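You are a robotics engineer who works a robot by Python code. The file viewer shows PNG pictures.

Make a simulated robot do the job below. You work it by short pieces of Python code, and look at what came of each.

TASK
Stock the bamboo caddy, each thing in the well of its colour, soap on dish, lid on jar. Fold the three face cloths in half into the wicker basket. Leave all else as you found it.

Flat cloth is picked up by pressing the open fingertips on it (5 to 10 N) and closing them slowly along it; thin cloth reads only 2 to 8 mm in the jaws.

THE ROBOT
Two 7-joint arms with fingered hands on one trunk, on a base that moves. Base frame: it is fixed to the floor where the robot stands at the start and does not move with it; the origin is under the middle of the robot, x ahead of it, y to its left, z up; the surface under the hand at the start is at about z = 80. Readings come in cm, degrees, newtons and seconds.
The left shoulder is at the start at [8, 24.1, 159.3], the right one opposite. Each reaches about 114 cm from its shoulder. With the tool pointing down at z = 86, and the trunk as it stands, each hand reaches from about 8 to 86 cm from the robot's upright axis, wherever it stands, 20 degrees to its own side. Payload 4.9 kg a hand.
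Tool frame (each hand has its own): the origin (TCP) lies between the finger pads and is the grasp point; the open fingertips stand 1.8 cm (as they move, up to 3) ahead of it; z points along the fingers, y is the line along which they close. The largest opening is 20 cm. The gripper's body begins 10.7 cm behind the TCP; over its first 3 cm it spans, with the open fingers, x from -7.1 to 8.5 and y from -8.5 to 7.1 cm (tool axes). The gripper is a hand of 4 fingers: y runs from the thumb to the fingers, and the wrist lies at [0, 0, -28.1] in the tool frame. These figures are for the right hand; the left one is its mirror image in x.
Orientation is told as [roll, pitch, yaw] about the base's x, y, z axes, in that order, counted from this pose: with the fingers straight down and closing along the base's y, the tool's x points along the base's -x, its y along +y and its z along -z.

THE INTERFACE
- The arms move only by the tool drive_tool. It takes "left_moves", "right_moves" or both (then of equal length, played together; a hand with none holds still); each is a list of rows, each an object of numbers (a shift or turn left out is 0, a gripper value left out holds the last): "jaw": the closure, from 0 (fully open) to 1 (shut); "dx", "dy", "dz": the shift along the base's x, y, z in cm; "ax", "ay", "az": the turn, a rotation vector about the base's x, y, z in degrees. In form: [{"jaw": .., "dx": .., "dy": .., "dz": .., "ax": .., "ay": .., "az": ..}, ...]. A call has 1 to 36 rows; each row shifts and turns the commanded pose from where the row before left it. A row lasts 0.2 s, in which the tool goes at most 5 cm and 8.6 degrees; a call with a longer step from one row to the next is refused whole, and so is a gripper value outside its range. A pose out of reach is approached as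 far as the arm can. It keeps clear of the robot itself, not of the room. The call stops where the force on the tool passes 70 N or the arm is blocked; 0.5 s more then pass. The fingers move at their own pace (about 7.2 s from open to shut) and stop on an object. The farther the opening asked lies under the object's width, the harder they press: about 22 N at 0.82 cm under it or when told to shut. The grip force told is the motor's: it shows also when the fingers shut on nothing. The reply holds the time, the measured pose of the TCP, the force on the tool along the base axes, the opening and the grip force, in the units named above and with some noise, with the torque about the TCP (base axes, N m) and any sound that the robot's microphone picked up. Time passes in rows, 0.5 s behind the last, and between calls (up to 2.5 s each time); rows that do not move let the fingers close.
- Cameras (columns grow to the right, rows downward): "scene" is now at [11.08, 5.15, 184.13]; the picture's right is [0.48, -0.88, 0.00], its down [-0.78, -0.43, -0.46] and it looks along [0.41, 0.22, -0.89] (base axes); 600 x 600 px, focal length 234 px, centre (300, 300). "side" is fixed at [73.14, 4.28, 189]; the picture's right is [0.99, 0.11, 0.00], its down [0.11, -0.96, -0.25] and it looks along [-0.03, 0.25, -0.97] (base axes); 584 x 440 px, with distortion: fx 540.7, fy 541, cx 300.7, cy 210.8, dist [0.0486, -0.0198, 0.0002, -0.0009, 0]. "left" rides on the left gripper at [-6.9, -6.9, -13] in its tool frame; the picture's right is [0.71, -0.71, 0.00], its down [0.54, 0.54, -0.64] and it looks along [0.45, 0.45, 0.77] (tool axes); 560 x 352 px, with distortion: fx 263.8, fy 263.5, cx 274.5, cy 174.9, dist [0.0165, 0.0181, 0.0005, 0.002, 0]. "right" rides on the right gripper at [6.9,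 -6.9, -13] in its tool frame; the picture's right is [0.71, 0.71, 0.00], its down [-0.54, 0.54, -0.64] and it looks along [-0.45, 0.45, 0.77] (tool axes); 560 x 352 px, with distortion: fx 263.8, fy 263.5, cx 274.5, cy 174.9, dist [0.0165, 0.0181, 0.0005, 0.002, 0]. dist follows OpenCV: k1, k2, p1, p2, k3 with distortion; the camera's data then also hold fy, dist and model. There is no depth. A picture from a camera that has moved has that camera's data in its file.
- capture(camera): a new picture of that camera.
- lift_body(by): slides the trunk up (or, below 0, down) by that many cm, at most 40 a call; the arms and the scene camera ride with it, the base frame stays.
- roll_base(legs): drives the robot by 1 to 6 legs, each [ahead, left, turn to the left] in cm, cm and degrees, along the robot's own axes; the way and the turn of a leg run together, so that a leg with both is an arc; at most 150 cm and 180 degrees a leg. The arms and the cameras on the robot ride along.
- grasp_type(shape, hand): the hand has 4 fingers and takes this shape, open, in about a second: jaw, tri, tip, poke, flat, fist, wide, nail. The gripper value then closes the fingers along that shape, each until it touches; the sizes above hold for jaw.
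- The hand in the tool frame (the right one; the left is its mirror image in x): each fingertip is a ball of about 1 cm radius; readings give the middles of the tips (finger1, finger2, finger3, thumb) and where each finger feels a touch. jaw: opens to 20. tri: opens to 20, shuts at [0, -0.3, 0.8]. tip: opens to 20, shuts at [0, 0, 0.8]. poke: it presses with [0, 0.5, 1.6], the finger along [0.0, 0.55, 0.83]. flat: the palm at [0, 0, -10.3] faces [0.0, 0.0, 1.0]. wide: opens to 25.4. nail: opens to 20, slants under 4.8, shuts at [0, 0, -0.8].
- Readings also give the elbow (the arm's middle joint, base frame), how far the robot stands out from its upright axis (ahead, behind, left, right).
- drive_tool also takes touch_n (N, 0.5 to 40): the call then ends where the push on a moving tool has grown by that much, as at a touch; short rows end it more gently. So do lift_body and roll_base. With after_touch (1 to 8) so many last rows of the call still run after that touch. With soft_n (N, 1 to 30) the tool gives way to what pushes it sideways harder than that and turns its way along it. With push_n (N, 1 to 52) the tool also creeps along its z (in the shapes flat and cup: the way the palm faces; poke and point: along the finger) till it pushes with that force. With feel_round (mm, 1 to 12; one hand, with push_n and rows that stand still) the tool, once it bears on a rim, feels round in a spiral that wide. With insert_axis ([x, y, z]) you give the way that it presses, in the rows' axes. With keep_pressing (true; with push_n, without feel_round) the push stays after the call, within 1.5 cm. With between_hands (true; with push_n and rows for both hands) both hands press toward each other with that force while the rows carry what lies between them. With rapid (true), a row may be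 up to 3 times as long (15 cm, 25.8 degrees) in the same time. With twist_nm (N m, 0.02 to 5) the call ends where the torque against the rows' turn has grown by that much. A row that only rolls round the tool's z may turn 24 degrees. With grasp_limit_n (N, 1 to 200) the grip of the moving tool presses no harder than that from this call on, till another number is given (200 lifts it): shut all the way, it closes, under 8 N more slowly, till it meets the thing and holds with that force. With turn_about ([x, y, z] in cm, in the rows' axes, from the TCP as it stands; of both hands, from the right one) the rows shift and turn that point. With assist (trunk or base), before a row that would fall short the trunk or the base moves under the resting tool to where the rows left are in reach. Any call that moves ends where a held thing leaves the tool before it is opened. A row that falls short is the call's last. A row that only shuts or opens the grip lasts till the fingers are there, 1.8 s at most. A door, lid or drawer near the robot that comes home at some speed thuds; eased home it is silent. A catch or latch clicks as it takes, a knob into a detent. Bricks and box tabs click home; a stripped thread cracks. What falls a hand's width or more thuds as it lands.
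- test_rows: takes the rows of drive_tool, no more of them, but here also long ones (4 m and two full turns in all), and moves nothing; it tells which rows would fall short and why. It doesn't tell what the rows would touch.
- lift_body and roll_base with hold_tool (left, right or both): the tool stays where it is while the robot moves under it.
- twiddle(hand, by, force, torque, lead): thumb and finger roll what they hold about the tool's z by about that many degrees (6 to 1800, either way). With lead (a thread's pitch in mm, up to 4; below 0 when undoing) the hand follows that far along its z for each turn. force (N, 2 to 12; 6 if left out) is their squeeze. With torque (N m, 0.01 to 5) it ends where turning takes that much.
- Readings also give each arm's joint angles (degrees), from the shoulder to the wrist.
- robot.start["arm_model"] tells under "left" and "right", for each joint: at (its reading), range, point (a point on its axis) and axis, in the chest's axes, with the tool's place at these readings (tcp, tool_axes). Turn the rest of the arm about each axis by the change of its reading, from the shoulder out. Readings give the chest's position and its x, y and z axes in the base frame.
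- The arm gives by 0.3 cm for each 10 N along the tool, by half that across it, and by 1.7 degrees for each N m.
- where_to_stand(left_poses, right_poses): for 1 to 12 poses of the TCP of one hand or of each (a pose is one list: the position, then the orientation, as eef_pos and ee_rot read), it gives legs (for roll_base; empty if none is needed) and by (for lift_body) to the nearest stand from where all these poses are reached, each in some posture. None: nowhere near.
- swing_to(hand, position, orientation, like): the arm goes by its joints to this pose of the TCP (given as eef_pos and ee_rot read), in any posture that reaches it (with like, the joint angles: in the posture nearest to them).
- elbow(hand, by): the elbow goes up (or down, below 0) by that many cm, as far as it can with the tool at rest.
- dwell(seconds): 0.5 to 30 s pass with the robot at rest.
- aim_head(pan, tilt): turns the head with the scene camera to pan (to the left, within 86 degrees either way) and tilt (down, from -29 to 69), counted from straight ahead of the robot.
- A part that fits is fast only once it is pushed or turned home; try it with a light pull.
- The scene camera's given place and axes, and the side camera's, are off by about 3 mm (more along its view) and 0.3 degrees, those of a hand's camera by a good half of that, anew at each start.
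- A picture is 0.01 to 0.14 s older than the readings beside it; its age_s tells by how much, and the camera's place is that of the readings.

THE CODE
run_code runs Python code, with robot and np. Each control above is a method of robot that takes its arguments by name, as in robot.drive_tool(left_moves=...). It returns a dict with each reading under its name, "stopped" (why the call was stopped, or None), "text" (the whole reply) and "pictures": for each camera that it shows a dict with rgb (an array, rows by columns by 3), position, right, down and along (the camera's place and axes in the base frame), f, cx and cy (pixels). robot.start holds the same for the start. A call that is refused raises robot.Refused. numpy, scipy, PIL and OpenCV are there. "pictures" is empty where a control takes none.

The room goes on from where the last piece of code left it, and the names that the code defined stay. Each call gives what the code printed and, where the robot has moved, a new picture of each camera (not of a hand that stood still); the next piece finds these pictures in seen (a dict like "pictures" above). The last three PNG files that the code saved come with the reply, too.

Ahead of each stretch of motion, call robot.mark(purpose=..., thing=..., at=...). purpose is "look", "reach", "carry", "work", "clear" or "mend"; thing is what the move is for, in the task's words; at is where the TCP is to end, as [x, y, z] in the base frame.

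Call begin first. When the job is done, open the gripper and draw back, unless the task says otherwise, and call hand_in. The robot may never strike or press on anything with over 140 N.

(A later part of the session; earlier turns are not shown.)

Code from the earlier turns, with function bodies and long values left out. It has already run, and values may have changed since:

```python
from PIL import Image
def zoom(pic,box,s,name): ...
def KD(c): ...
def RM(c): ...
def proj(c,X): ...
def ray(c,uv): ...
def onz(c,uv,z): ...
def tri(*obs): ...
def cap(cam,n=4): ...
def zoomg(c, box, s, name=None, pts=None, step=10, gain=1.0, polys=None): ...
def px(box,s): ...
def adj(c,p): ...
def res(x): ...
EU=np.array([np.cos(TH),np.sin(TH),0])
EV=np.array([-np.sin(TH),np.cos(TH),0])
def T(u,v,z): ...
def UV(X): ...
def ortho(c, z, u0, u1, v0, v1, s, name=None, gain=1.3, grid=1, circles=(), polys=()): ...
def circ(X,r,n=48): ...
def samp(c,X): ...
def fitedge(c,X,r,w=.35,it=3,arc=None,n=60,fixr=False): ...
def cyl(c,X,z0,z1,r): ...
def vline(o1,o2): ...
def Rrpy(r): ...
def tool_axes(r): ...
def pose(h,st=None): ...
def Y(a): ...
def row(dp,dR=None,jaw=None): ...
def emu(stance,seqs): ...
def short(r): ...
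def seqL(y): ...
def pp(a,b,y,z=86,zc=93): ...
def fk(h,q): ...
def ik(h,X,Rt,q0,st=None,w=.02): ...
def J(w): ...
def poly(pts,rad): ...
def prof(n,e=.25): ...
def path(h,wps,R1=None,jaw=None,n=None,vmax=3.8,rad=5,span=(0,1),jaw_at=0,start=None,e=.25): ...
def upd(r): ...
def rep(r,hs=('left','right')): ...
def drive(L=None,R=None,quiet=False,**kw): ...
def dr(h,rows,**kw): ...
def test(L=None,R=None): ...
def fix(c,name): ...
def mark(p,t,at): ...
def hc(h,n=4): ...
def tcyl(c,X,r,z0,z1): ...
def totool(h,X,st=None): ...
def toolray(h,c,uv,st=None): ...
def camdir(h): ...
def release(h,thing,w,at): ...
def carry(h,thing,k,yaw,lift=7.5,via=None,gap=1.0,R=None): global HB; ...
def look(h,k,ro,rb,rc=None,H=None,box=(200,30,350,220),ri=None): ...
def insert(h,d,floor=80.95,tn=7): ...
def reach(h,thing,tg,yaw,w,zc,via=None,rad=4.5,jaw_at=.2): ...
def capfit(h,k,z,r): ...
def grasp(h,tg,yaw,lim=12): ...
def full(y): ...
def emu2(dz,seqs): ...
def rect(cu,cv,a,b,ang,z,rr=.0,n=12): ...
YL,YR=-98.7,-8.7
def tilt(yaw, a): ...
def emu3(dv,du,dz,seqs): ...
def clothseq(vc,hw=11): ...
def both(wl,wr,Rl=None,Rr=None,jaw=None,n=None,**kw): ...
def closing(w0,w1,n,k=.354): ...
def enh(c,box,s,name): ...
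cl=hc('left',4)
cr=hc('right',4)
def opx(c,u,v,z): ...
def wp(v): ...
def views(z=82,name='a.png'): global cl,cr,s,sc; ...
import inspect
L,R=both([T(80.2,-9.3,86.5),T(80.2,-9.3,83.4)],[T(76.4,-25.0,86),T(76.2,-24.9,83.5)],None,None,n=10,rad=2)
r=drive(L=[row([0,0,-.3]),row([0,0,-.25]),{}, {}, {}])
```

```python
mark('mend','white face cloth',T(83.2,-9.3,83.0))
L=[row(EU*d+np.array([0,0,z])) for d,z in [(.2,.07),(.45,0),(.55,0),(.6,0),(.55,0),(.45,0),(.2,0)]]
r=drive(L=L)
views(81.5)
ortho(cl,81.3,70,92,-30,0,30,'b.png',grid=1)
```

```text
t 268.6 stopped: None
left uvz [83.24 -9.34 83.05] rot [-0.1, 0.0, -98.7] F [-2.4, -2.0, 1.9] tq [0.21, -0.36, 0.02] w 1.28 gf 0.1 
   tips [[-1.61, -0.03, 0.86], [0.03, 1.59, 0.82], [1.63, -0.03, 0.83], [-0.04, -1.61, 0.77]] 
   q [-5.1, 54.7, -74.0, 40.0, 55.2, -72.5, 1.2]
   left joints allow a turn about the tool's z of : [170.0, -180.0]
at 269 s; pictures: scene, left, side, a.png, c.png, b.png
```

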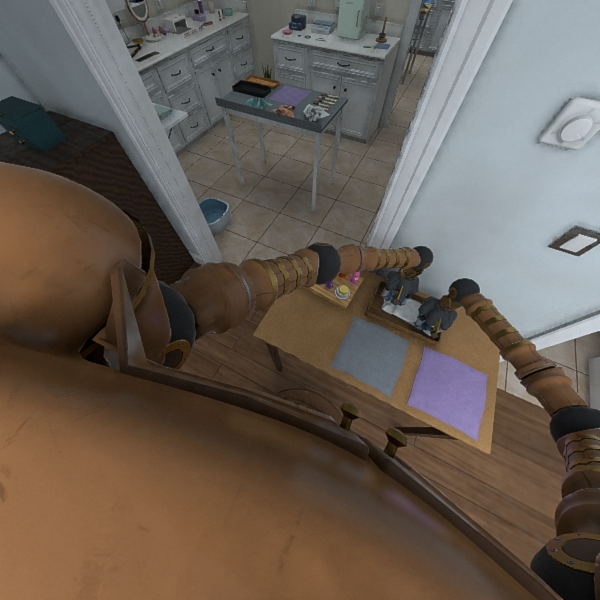

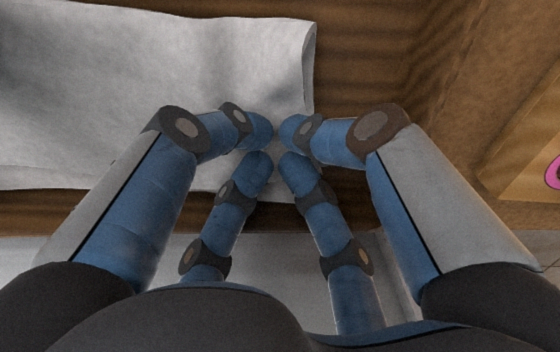

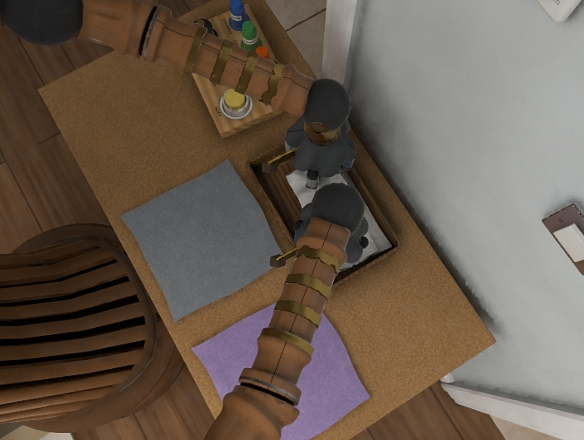

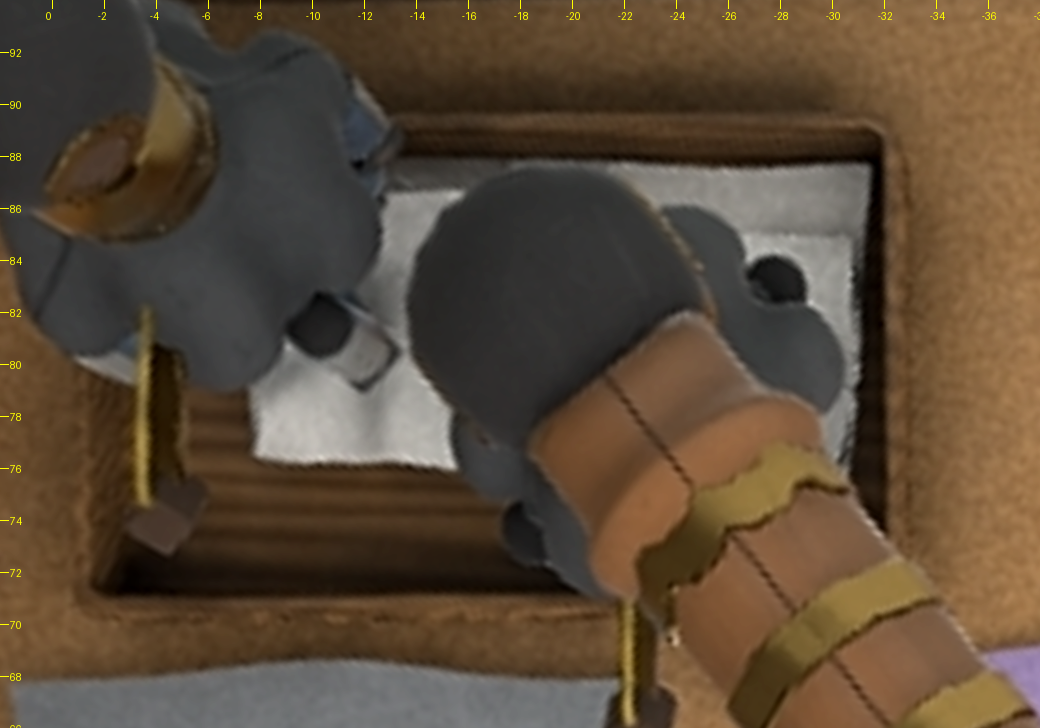

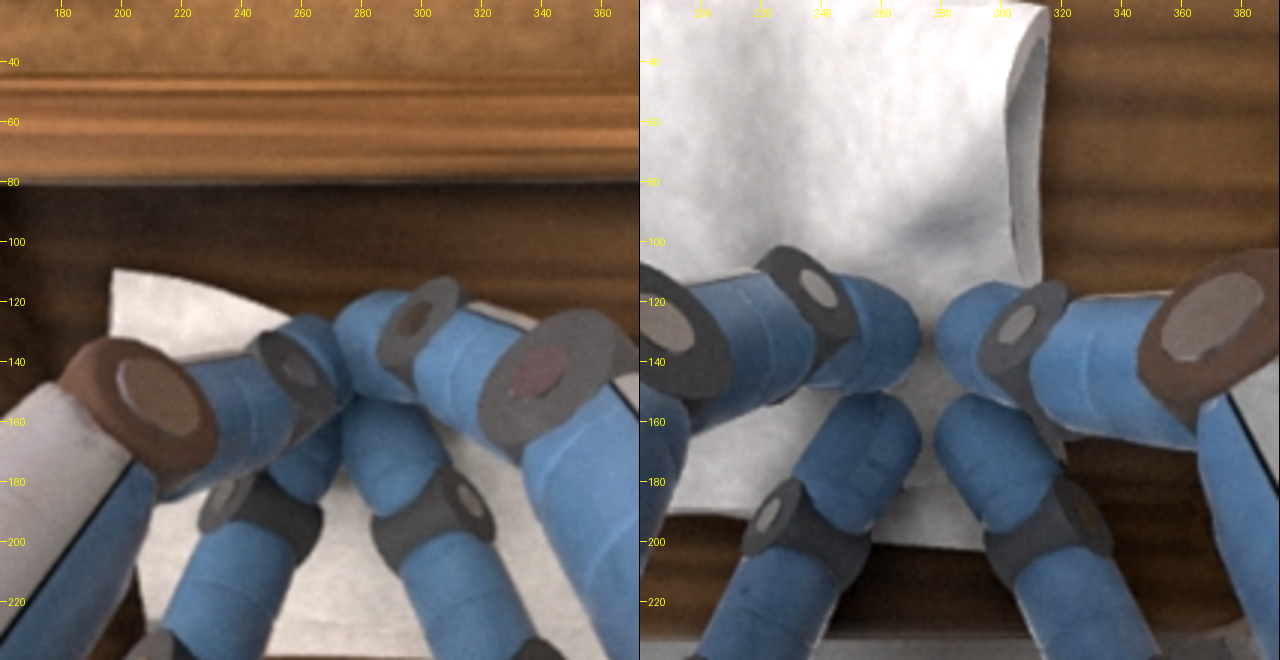

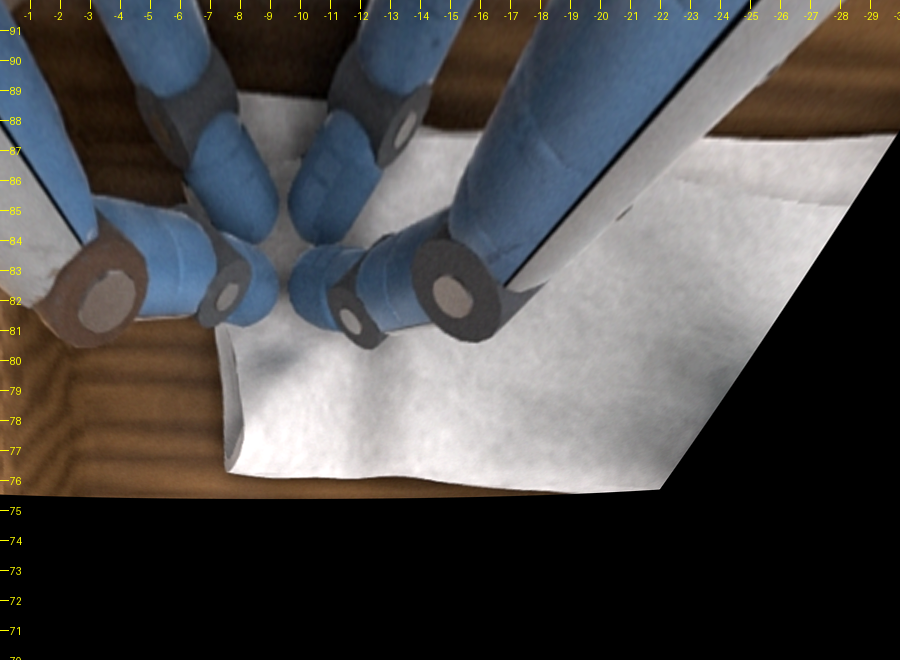

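```python
mark('work','white face cloth',T(77.6,-24.9,83.6))
r=drive(R=path('right',[T(77.7,-24.8,83.55)],n=4),quiet=True)
mark('clear','white face cloth',T(77.5,-24.8,89))
r=drive(R=[{'jaw':J(3.5)}])
L,R=both([T(83.1,-9.3,85.5),T(80,-8.5,89.5)],[T(77.9,-24.8,85.5),T(77.0,-24.8,89.5)],None,None,n=7,rad=2)
for x in L[3:]: x['jaw']=J(6)
for x in R[3:]: x['jaw']=J(6)
r=drive(L=L,R=R)
cl=hc('left',3); cr=hc('right',3)
ortho(cl,81.3,68,92,-34,0,30,'a.png',grid=1)
ortho(cr,81.3,68,92,-34,0,30,'b.png',grid=1)
```

```text
t 270.9 stopped: None
right uvz [ 77.65 -24.75  83.56] rot [0.0, 0.0, -8.5] F [-3.1, -1.9, 0.5] tq [0.24, -0.62, -0.13] w 3.5 gf 0.1 
   tips [[2.87, -0.05, 0.86], [0.05, 2.86, 0.81], [-2.74, 0.01, 0.81], [-0.04, -2.69, 0.76]] 
   q [45.1, 52.7, -96.9, 77.7, 53.9, -77.0, -6.9]
   left_mean force : [-1.6, -1.55, 1.76]
   right_mean force : [-3.06, -1.96, 0.67]
   right joints allow a turn about the tool's z of : [200.0, -170.0]
t 272.8 stopped: None
left uvz [79.96 -8.46 89.33] rot [0.0, 0.1, -98.7] F [-0.4, 0.9, -0.6] tq [-0.31, -0.14, -0.15] w 6.05 gf 0.0 
   tips [[-3.94, 0.02, 0.8], [-0.05, 3.94, 0.83], [3.96, -0.06, 0.82], [0.02, -4.04, 0.77]] 
   q [6.1, 53.6, -77.7, 62.9, 52.1, -83.1, 10.8]
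right uvz [ 77.05 -24.82  89.5 ] rot [0.0, 0.0, -8.5] F [-0.4, 1.1, -1.4] tq [-0.33, -0.11, -0.02] w 5.98 gf 0.0 
   tips [[4.04, 0.07, 0.78], [0.04, 3.96, 0.93], [-3.93, 0.04, 0.81], [-0.03, -4.0, 0.83]] 
   q [47.9, 55.7, -96.0, 86.0, 55.7, -82.6, -3.8]
   left joints allow a turn about the tool's z of : [190.0, -180.0]
   right joints allow a turn about the tool's z of : [200.0, -170.0]
at 273 s; pictures: scene, right, left, side, a.png, b.png
```

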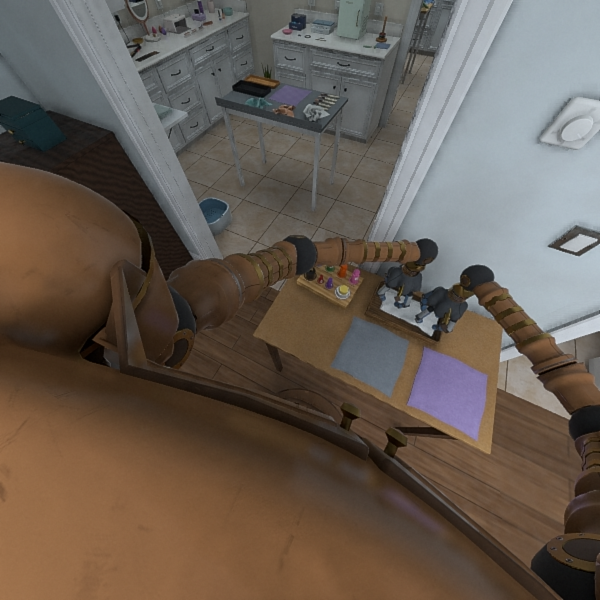

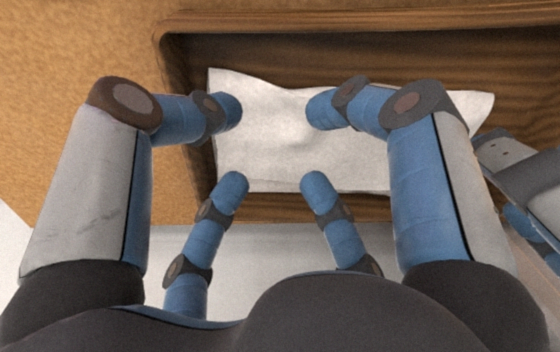

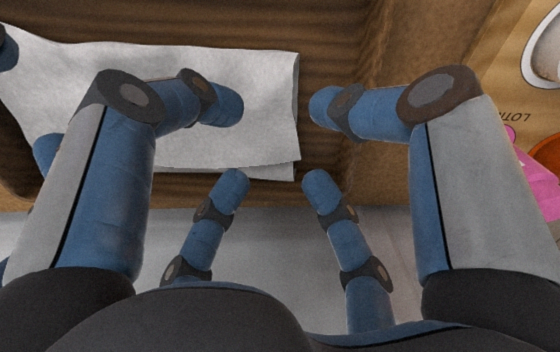

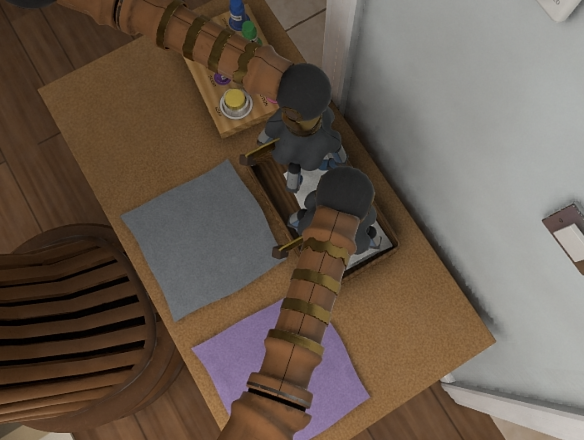

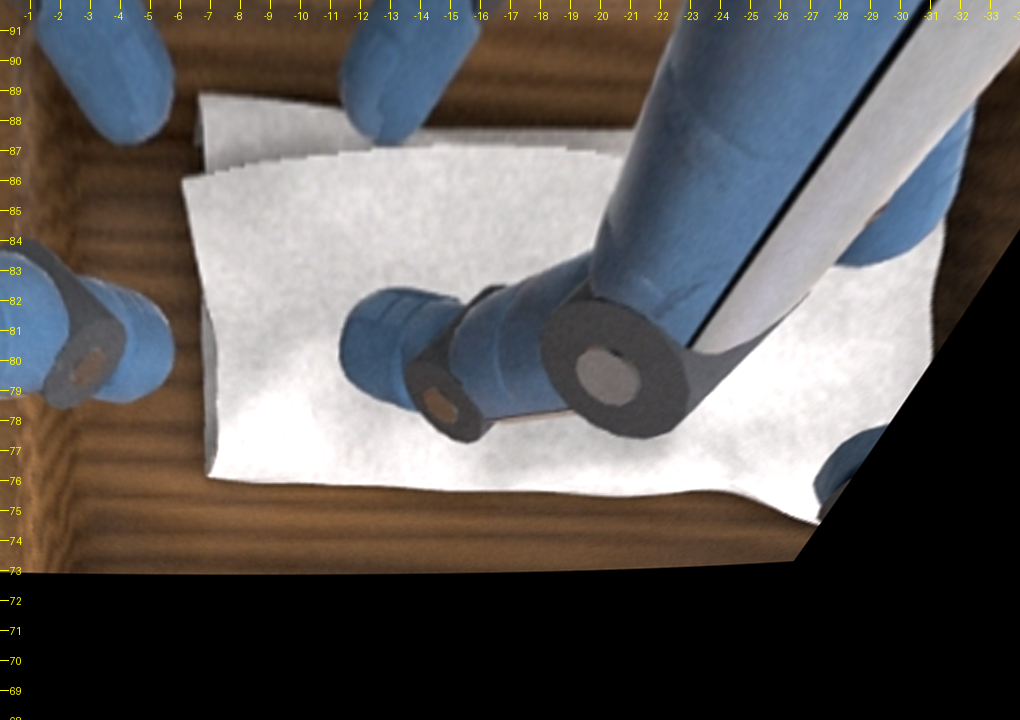

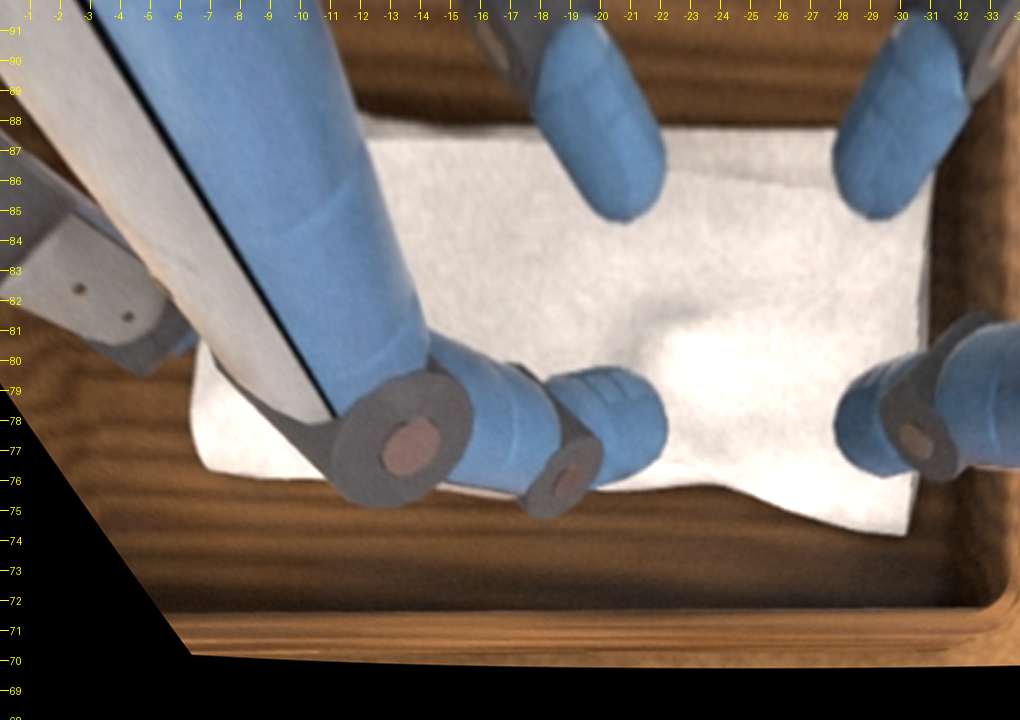

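```python
s=fix(cap('side',5),'side')
ortho(s,80.5,38,72,-28,6,30,'a.png',grid=1)
ortho(s,80.5,38,72,-58,-24,30,'b.png',grid=1)
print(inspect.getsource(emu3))
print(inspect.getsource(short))
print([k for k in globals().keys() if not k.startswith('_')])
```

```text
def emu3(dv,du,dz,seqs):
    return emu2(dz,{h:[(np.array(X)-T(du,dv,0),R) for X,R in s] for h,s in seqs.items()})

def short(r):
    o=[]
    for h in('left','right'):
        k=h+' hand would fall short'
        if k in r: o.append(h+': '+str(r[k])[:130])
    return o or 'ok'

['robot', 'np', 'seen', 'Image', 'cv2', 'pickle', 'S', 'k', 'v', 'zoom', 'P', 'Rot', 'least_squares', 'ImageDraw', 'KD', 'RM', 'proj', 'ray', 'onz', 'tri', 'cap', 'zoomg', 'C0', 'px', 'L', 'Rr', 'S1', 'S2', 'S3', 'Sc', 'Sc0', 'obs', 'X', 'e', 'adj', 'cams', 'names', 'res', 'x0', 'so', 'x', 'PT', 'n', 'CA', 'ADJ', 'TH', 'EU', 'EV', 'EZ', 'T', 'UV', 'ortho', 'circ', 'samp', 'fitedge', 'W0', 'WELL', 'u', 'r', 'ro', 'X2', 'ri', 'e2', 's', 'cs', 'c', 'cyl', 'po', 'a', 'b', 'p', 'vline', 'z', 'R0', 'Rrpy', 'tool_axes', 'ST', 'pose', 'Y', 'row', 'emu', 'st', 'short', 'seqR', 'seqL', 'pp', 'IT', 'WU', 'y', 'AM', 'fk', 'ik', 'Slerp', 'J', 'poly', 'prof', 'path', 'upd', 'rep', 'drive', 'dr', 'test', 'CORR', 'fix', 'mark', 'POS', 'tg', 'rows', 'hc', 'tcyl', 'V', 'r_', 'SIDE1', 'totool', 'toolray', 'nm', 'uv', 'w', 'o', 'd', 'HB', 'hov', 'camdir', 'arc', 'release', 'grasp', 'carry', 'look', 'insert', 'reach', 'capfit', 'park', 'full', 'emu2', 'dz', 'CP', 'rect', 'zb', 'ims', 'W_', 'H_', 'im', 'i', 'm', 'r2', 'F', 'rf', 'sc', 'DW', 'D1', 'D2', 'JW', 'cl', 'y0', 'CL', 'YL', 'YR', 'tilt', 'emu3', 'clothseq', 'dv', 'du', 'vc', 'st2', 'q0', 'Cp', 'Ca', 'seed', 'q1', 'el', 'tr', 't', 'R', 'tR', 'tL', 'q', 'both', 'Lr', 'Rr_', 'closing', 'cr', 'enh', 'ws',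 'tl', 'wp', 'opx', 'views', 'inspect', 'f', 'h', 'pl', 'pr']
at 273 s; pictures: a.png, b.png
```

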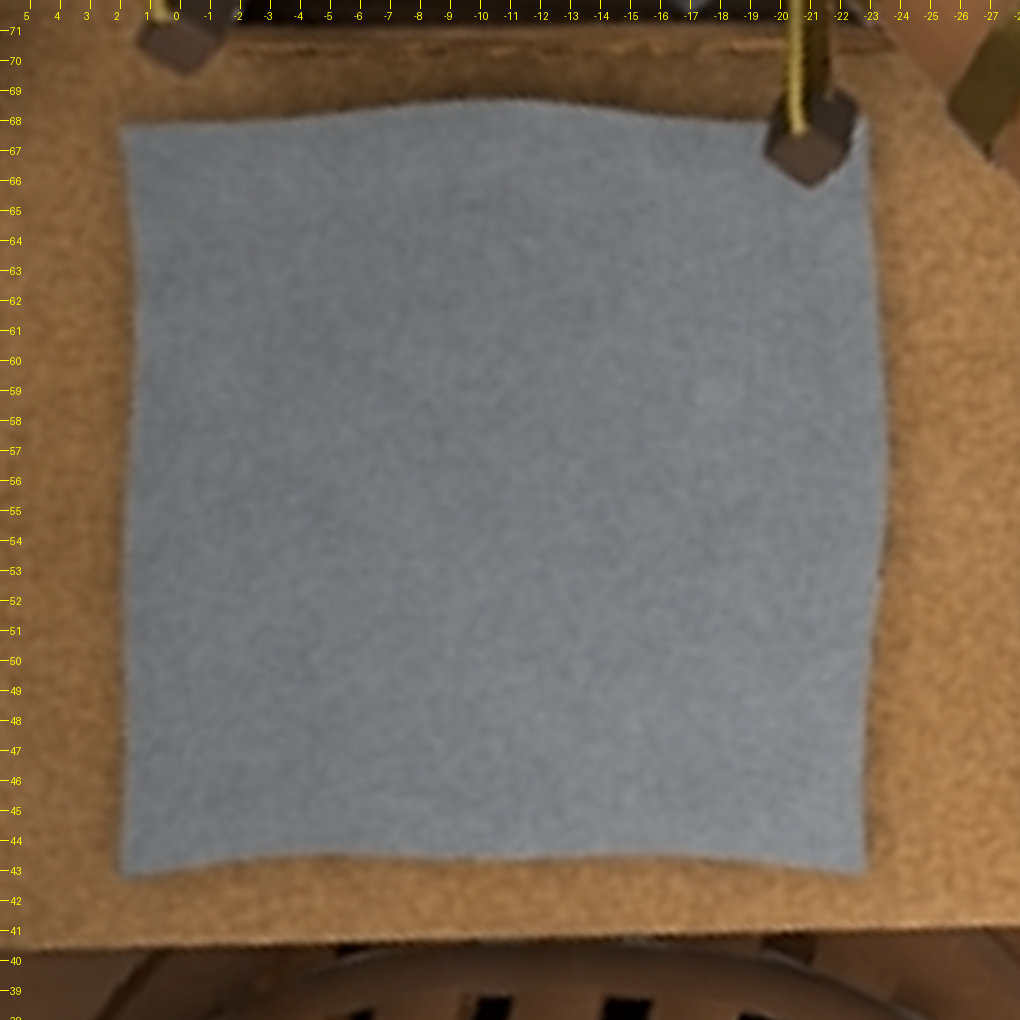

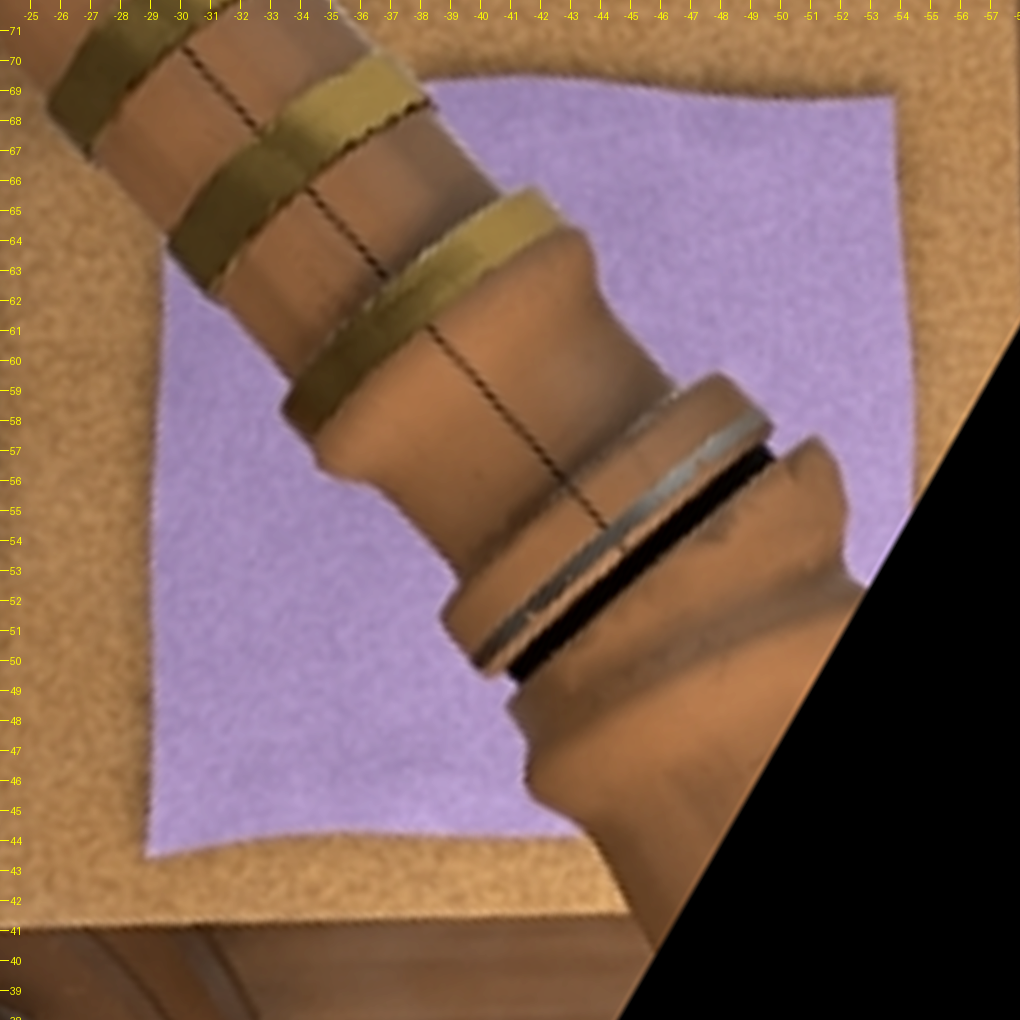

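```python
L,R=both([T(58,-3,89.0),T(47.7,-1.1,86.5),T(47.7,-1.1,82.5)],[T(58,-21,89.0),T(47.7,-19.8,86.5),T(47.7,-19.8,82.5)],Y(YL),Y(YR),jaw=J(8.5),rad=4)
print(len(L),test(L,R))
def longrows(h,pts):
    p,R0=pose(h); out=[]
    for X in pts:
        out.append(row(X-p)); p=X
    return out
ptsL=[T(47.7,-1.1,86.5),T(47.7,-1.1,82.2),T(55,-3,98),T(72,-8.7,106),T(82,-8.7,97),T(78,-8.7,85),T(78,-8.7,92),T(48.4,-32,88),T(48.4,-32,82.2),T(55,-28,100),T(72,-8.7,106)]
ptsR=[X-EV*18.7 for X in ptsL]
r=robot.test_rows(left_moves=longrows('left',ptsL),right_moves=longrows('right',ptsR)); print(r['text'][:1200])
```

```text
12 ok
every row is in reach
left fingertips at the last pose, as now bent (base frame): [[62.5, 31.8, 105.2], [67.0, 35.0, 105.2], [63.7, 39.6, 105.2], [59.2, 36.2, 105.2]]
right fingertips at the last pose, as now bent (base frame): [[70.3, 21.1, 105.2], [74.8, 24.5, 105.1], [78.1, 20.0, 105.2], [73.6, 16.6, 105.2]]
at 273 s; pictures: scene, side
```

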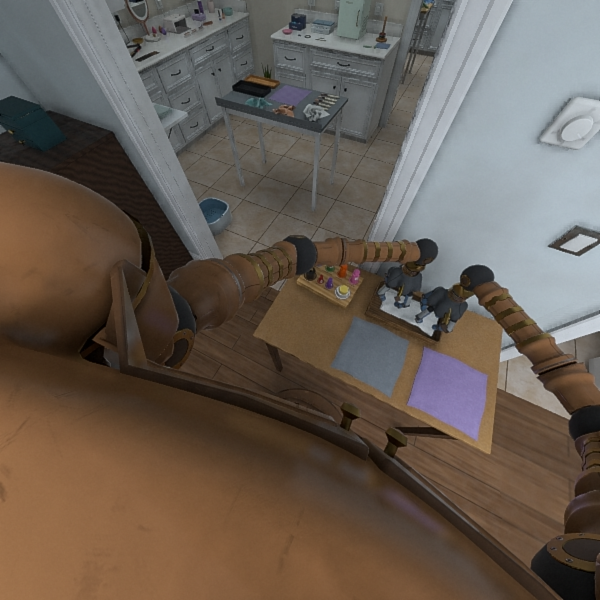

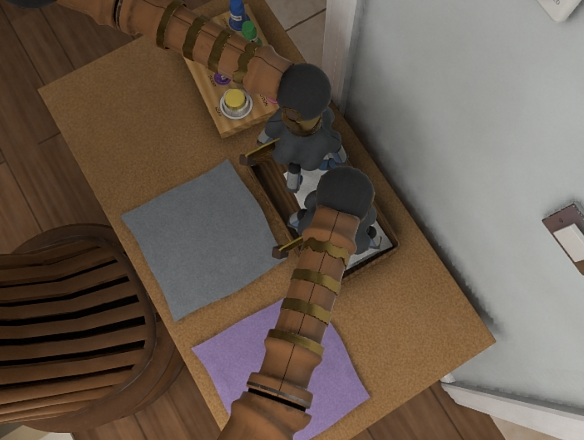

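```python
mark('reach','grey face cloth',T(47.7,-1.1,82.5))
L,R=both([T(58,-2.5,89.0),T(47.7,-1.1,86.5),T(47.7,-1.1,82.6)],[T(58,-21,89.0),T(47.7,-19.8,86.5),T(47.7,-19.8,82.6)],Y(YL),Y(YR),jaw=J(8.5),rad=4,jaw_at=.3,n=15)
r=drive(L=L,R=R)
s=fix(cap('side',5),'side')
ortho(s,81.5,66,94,-38,2,26,'a.png',grid=2)
cl=hc('left',3); cr=hc('right',3)
im=Image.new('RGB',(1200,600)); im.paste(ortho(cl,80.5,40,55,-8,7,40,grid=1),(0,0)); im.paste(ortho(cr,80.5,40,55,-28,-13,40,grid=1),(600,0)); im.save('b.png')
```

```text
t 276.2 stopped: None
left uvz [47.67 -1.05 82.64] rot [-0.1, 0.1, -98.7] F [0.6, 0.4, -0.5] tq [-0.07, 0.08, -0.03] w 8.54 gf 0.0 
   tips [[-5.22, 0.03, 0.78], [0.02, 5.25, 0.77], [5.21, 0.02, 0.79], [0.1, -5.24, 0.8]] 
   q [46.4, 35.5, -117.7, 109.9, 30.8, -91.3, 33.0]
right uvz [ 47.62 -19.75  82.58] rot [0.0, 0.0, -8.5] F [-0.8, -0.3, 0.2] tq [0.1, -0.21, -0.03] w 8.47 gf 0.1 
   tips [[5.17, -0.03, 0.79], [0.06, 5.18, 0.92], [-5.2, 0.02, 0.86], [0.0, -5.17, 0.83]] 
   q [75.5, 49.5, -132.5, 118.9, 34.4, -82.1, 17.9]
   left joints allow a turn about the tool's z of : [250.0, -170.0]
   right joints allow a turn about the tool's z of : [180.0, -230.0]
at 276 s; pictures: scene, right, left, side, a.png, b.png
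```

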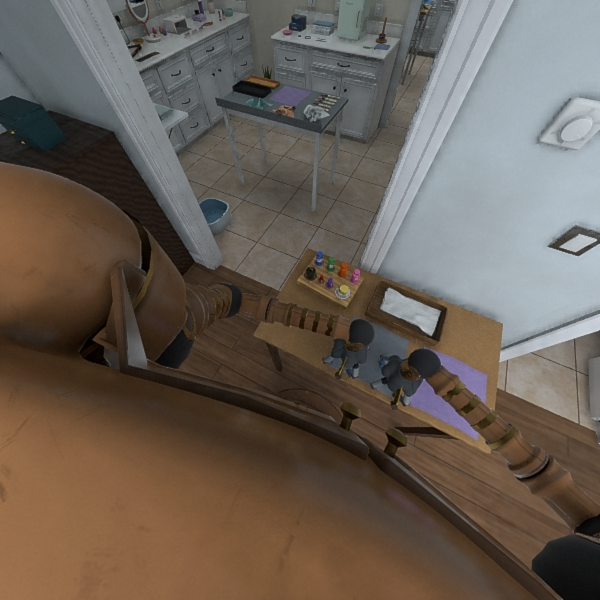

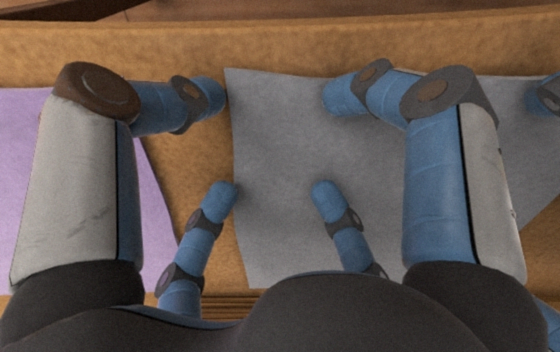

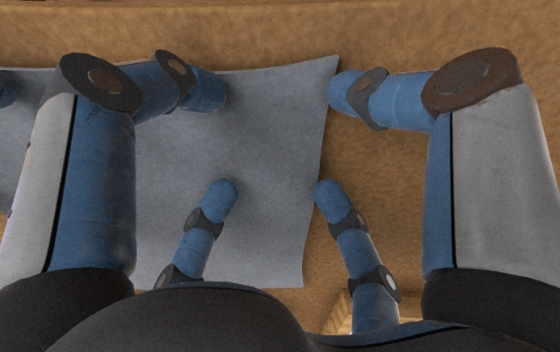

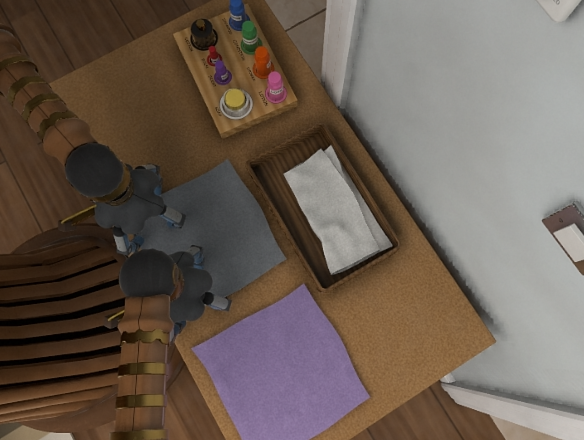

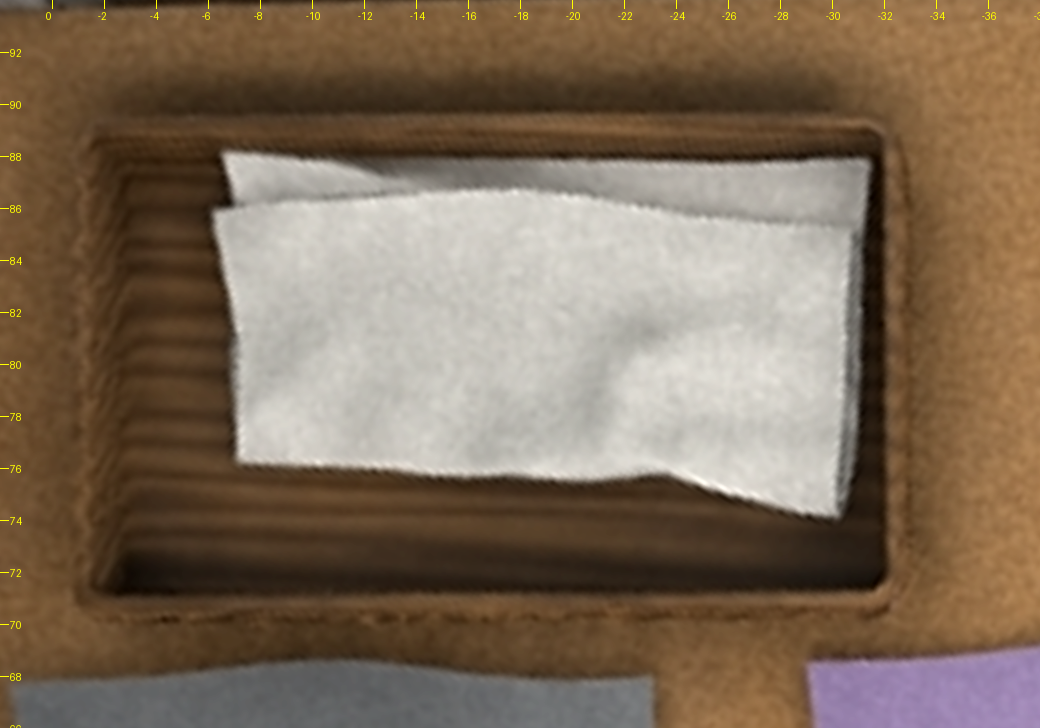

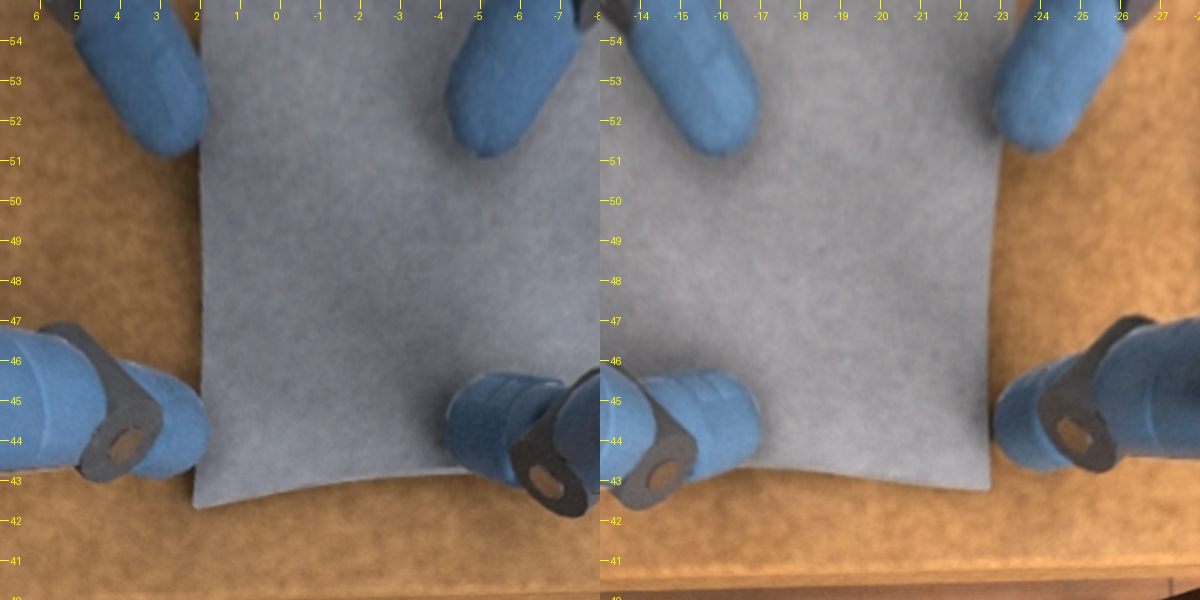

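```python
mark('reach','grey face cloth',T(47.9,-0.9,82.1))
r=drive(L=path('left',[T(47.9,-0.85,82.3)],n=2),R=path('right',[T(47.9,-20.05,82.3)],n=2),quiet=True)
r=drive(L=[{}]*6,R=[{}]*6,push_n=8)
Lr,Rr=closing(8.5,1.6,14,k=.26)
Lr+= [{'jaw':1.0}]*3; Rr+=[{'jaw':1.0}]*3
print(test(Lr,Rr))
```

```text
t 278.7 stopped: None
left uvz [47.89 -0.82 82.06] rot [0.4, -0.3, -98.8] F [0.1, 0.1, 7.6] tq [-0.29, -0.18, -0.07] w 8.54 gf 0.0 
   tips [[-5.22, 0.03, 0.78], [0.02, 5.25, 0.77], [5.21, 0.02, 0.79], [0.1, -5.24, 0.8]] 
   q [47.2, 35.7, -118.4, 109.3, 30.8, -89.8, 32.4]
right uvz [ 47.88 -19.99  82.12] rot [0.3, 0.4, -8.5] F [-0.8, -0.6, 8.4] tq [0.25, -0.05, -0.05] w 8.49 gf 0.1 
   tips [[5.17, -0.03, 0.79], [0.0, 5.21, 0.88], [-5.2, 0.02, 0.86], [0.0, -5.17, 0.83]] 
   q [75.7, 49.7, -132.5, 118.0, 34.8, -80.9, 17.0]
   left_mean force : [0.49, 0.26, 6.19]
   right_mean force : [-1.0, -0.21, 6.61]
   left joints allow a turn about the tool's z of : [250.0, -170.0]
   right joints allow a turn about the tool's z of : [180.0, -220.0]
ok
at 279 s; pictures: scene, right, left, side
```

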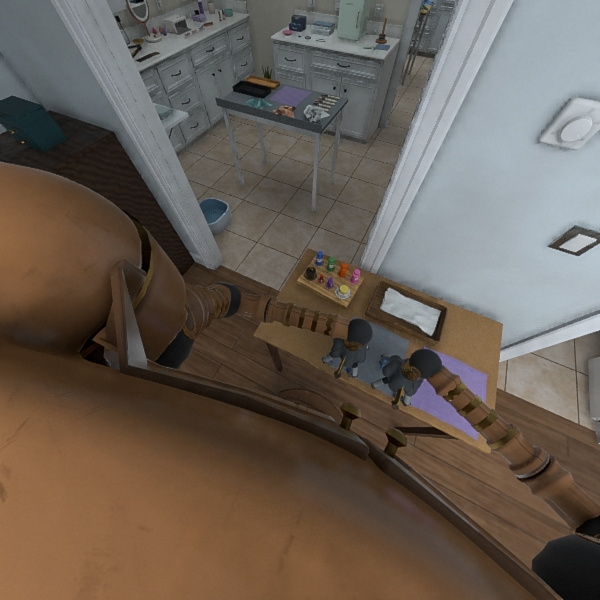

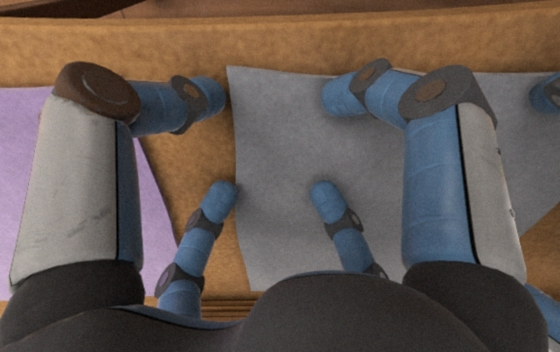

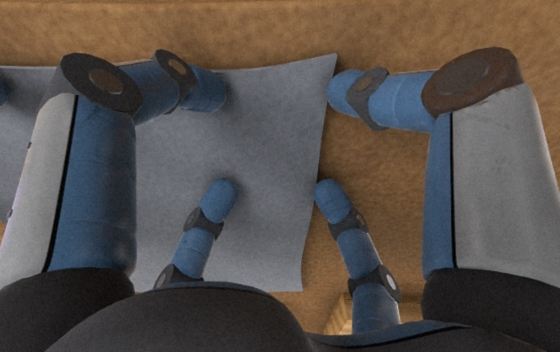

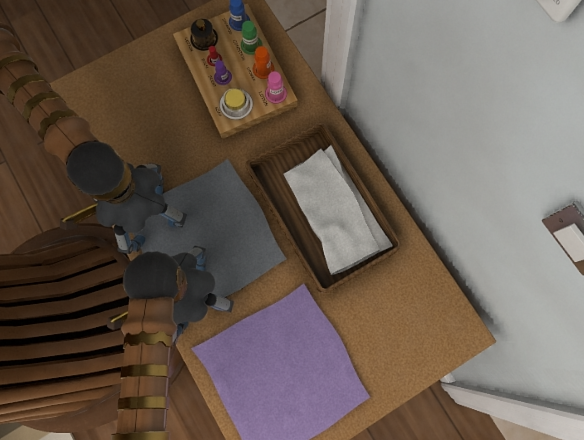

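```python
mark('work','grey face cloth',T(47.9,-2.6,82.0))
r=drive(L=Lr,R=Rr,push_n=8)
def hv(name='c.png'):
    global cl,cr
    cl=hc('left',3); cr=hc('right',3)
    im=Image.new('RGB',(1280,660)); im.paste(zoomg(cr,(160,20,373,240),3,step=20,gain=1.3),(0,0)); im.paste(zoomg(cl,(180,20,393,240),3,step=20,gain=1.3),(640,0)); im.save(name)
hv()
s=fix(cap('side',4),'side'); ortho(s,80.5,38,72,-28,6,30,'a.png',grid=1)
```

```text
t 282.6 stopped: None
left uvz [47.98 -2.39 81.59] rot [-0.3, 0.3, -98.6] F [-3.6, 4.7, 9.2] tq [0.14, 0.4, -0.03] w 2.82 gf 22.2 
   tips [[-0.74, -0.25, -0.09], [-0.06, 0.96, 0.1], [1.32, -0.2, 0.11], [-0.01, -1.52, 0.31]] 
   q [43.6, 34.0, -115.5, 106.9, 30.2, -91.0, 32.5]
right uvz [ 47.84 -18.35  81.77] rot [-0.1, 0.0, -8.5] F [-1.9, -4.9, 8.7] tq [0.22, -0.52, 0.01] w 3.12 gf 21.5 
   tips [[1.18, -0.04, 0.09], [0.01, 1.39, 0.25], [-1.27, -0.17, 0.14], [-0.04, -1.83, 0.41]] 
   q [73.8, 47.9, -132.0, 117.3, 33.7, -82.4, 18.4]
   left_mean force : [-4.54, 5.01, 9.65]
   right_mean force : [-0.78, -4.97, 9.61]
   left joints allow a turn about the tool's z of : [250.0, -170.0]
   right joints allow a turn about the tool's z of : [180.0, -230.0]
at 283 s; pictures: scene, right, left, side, c.png, a.png
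```

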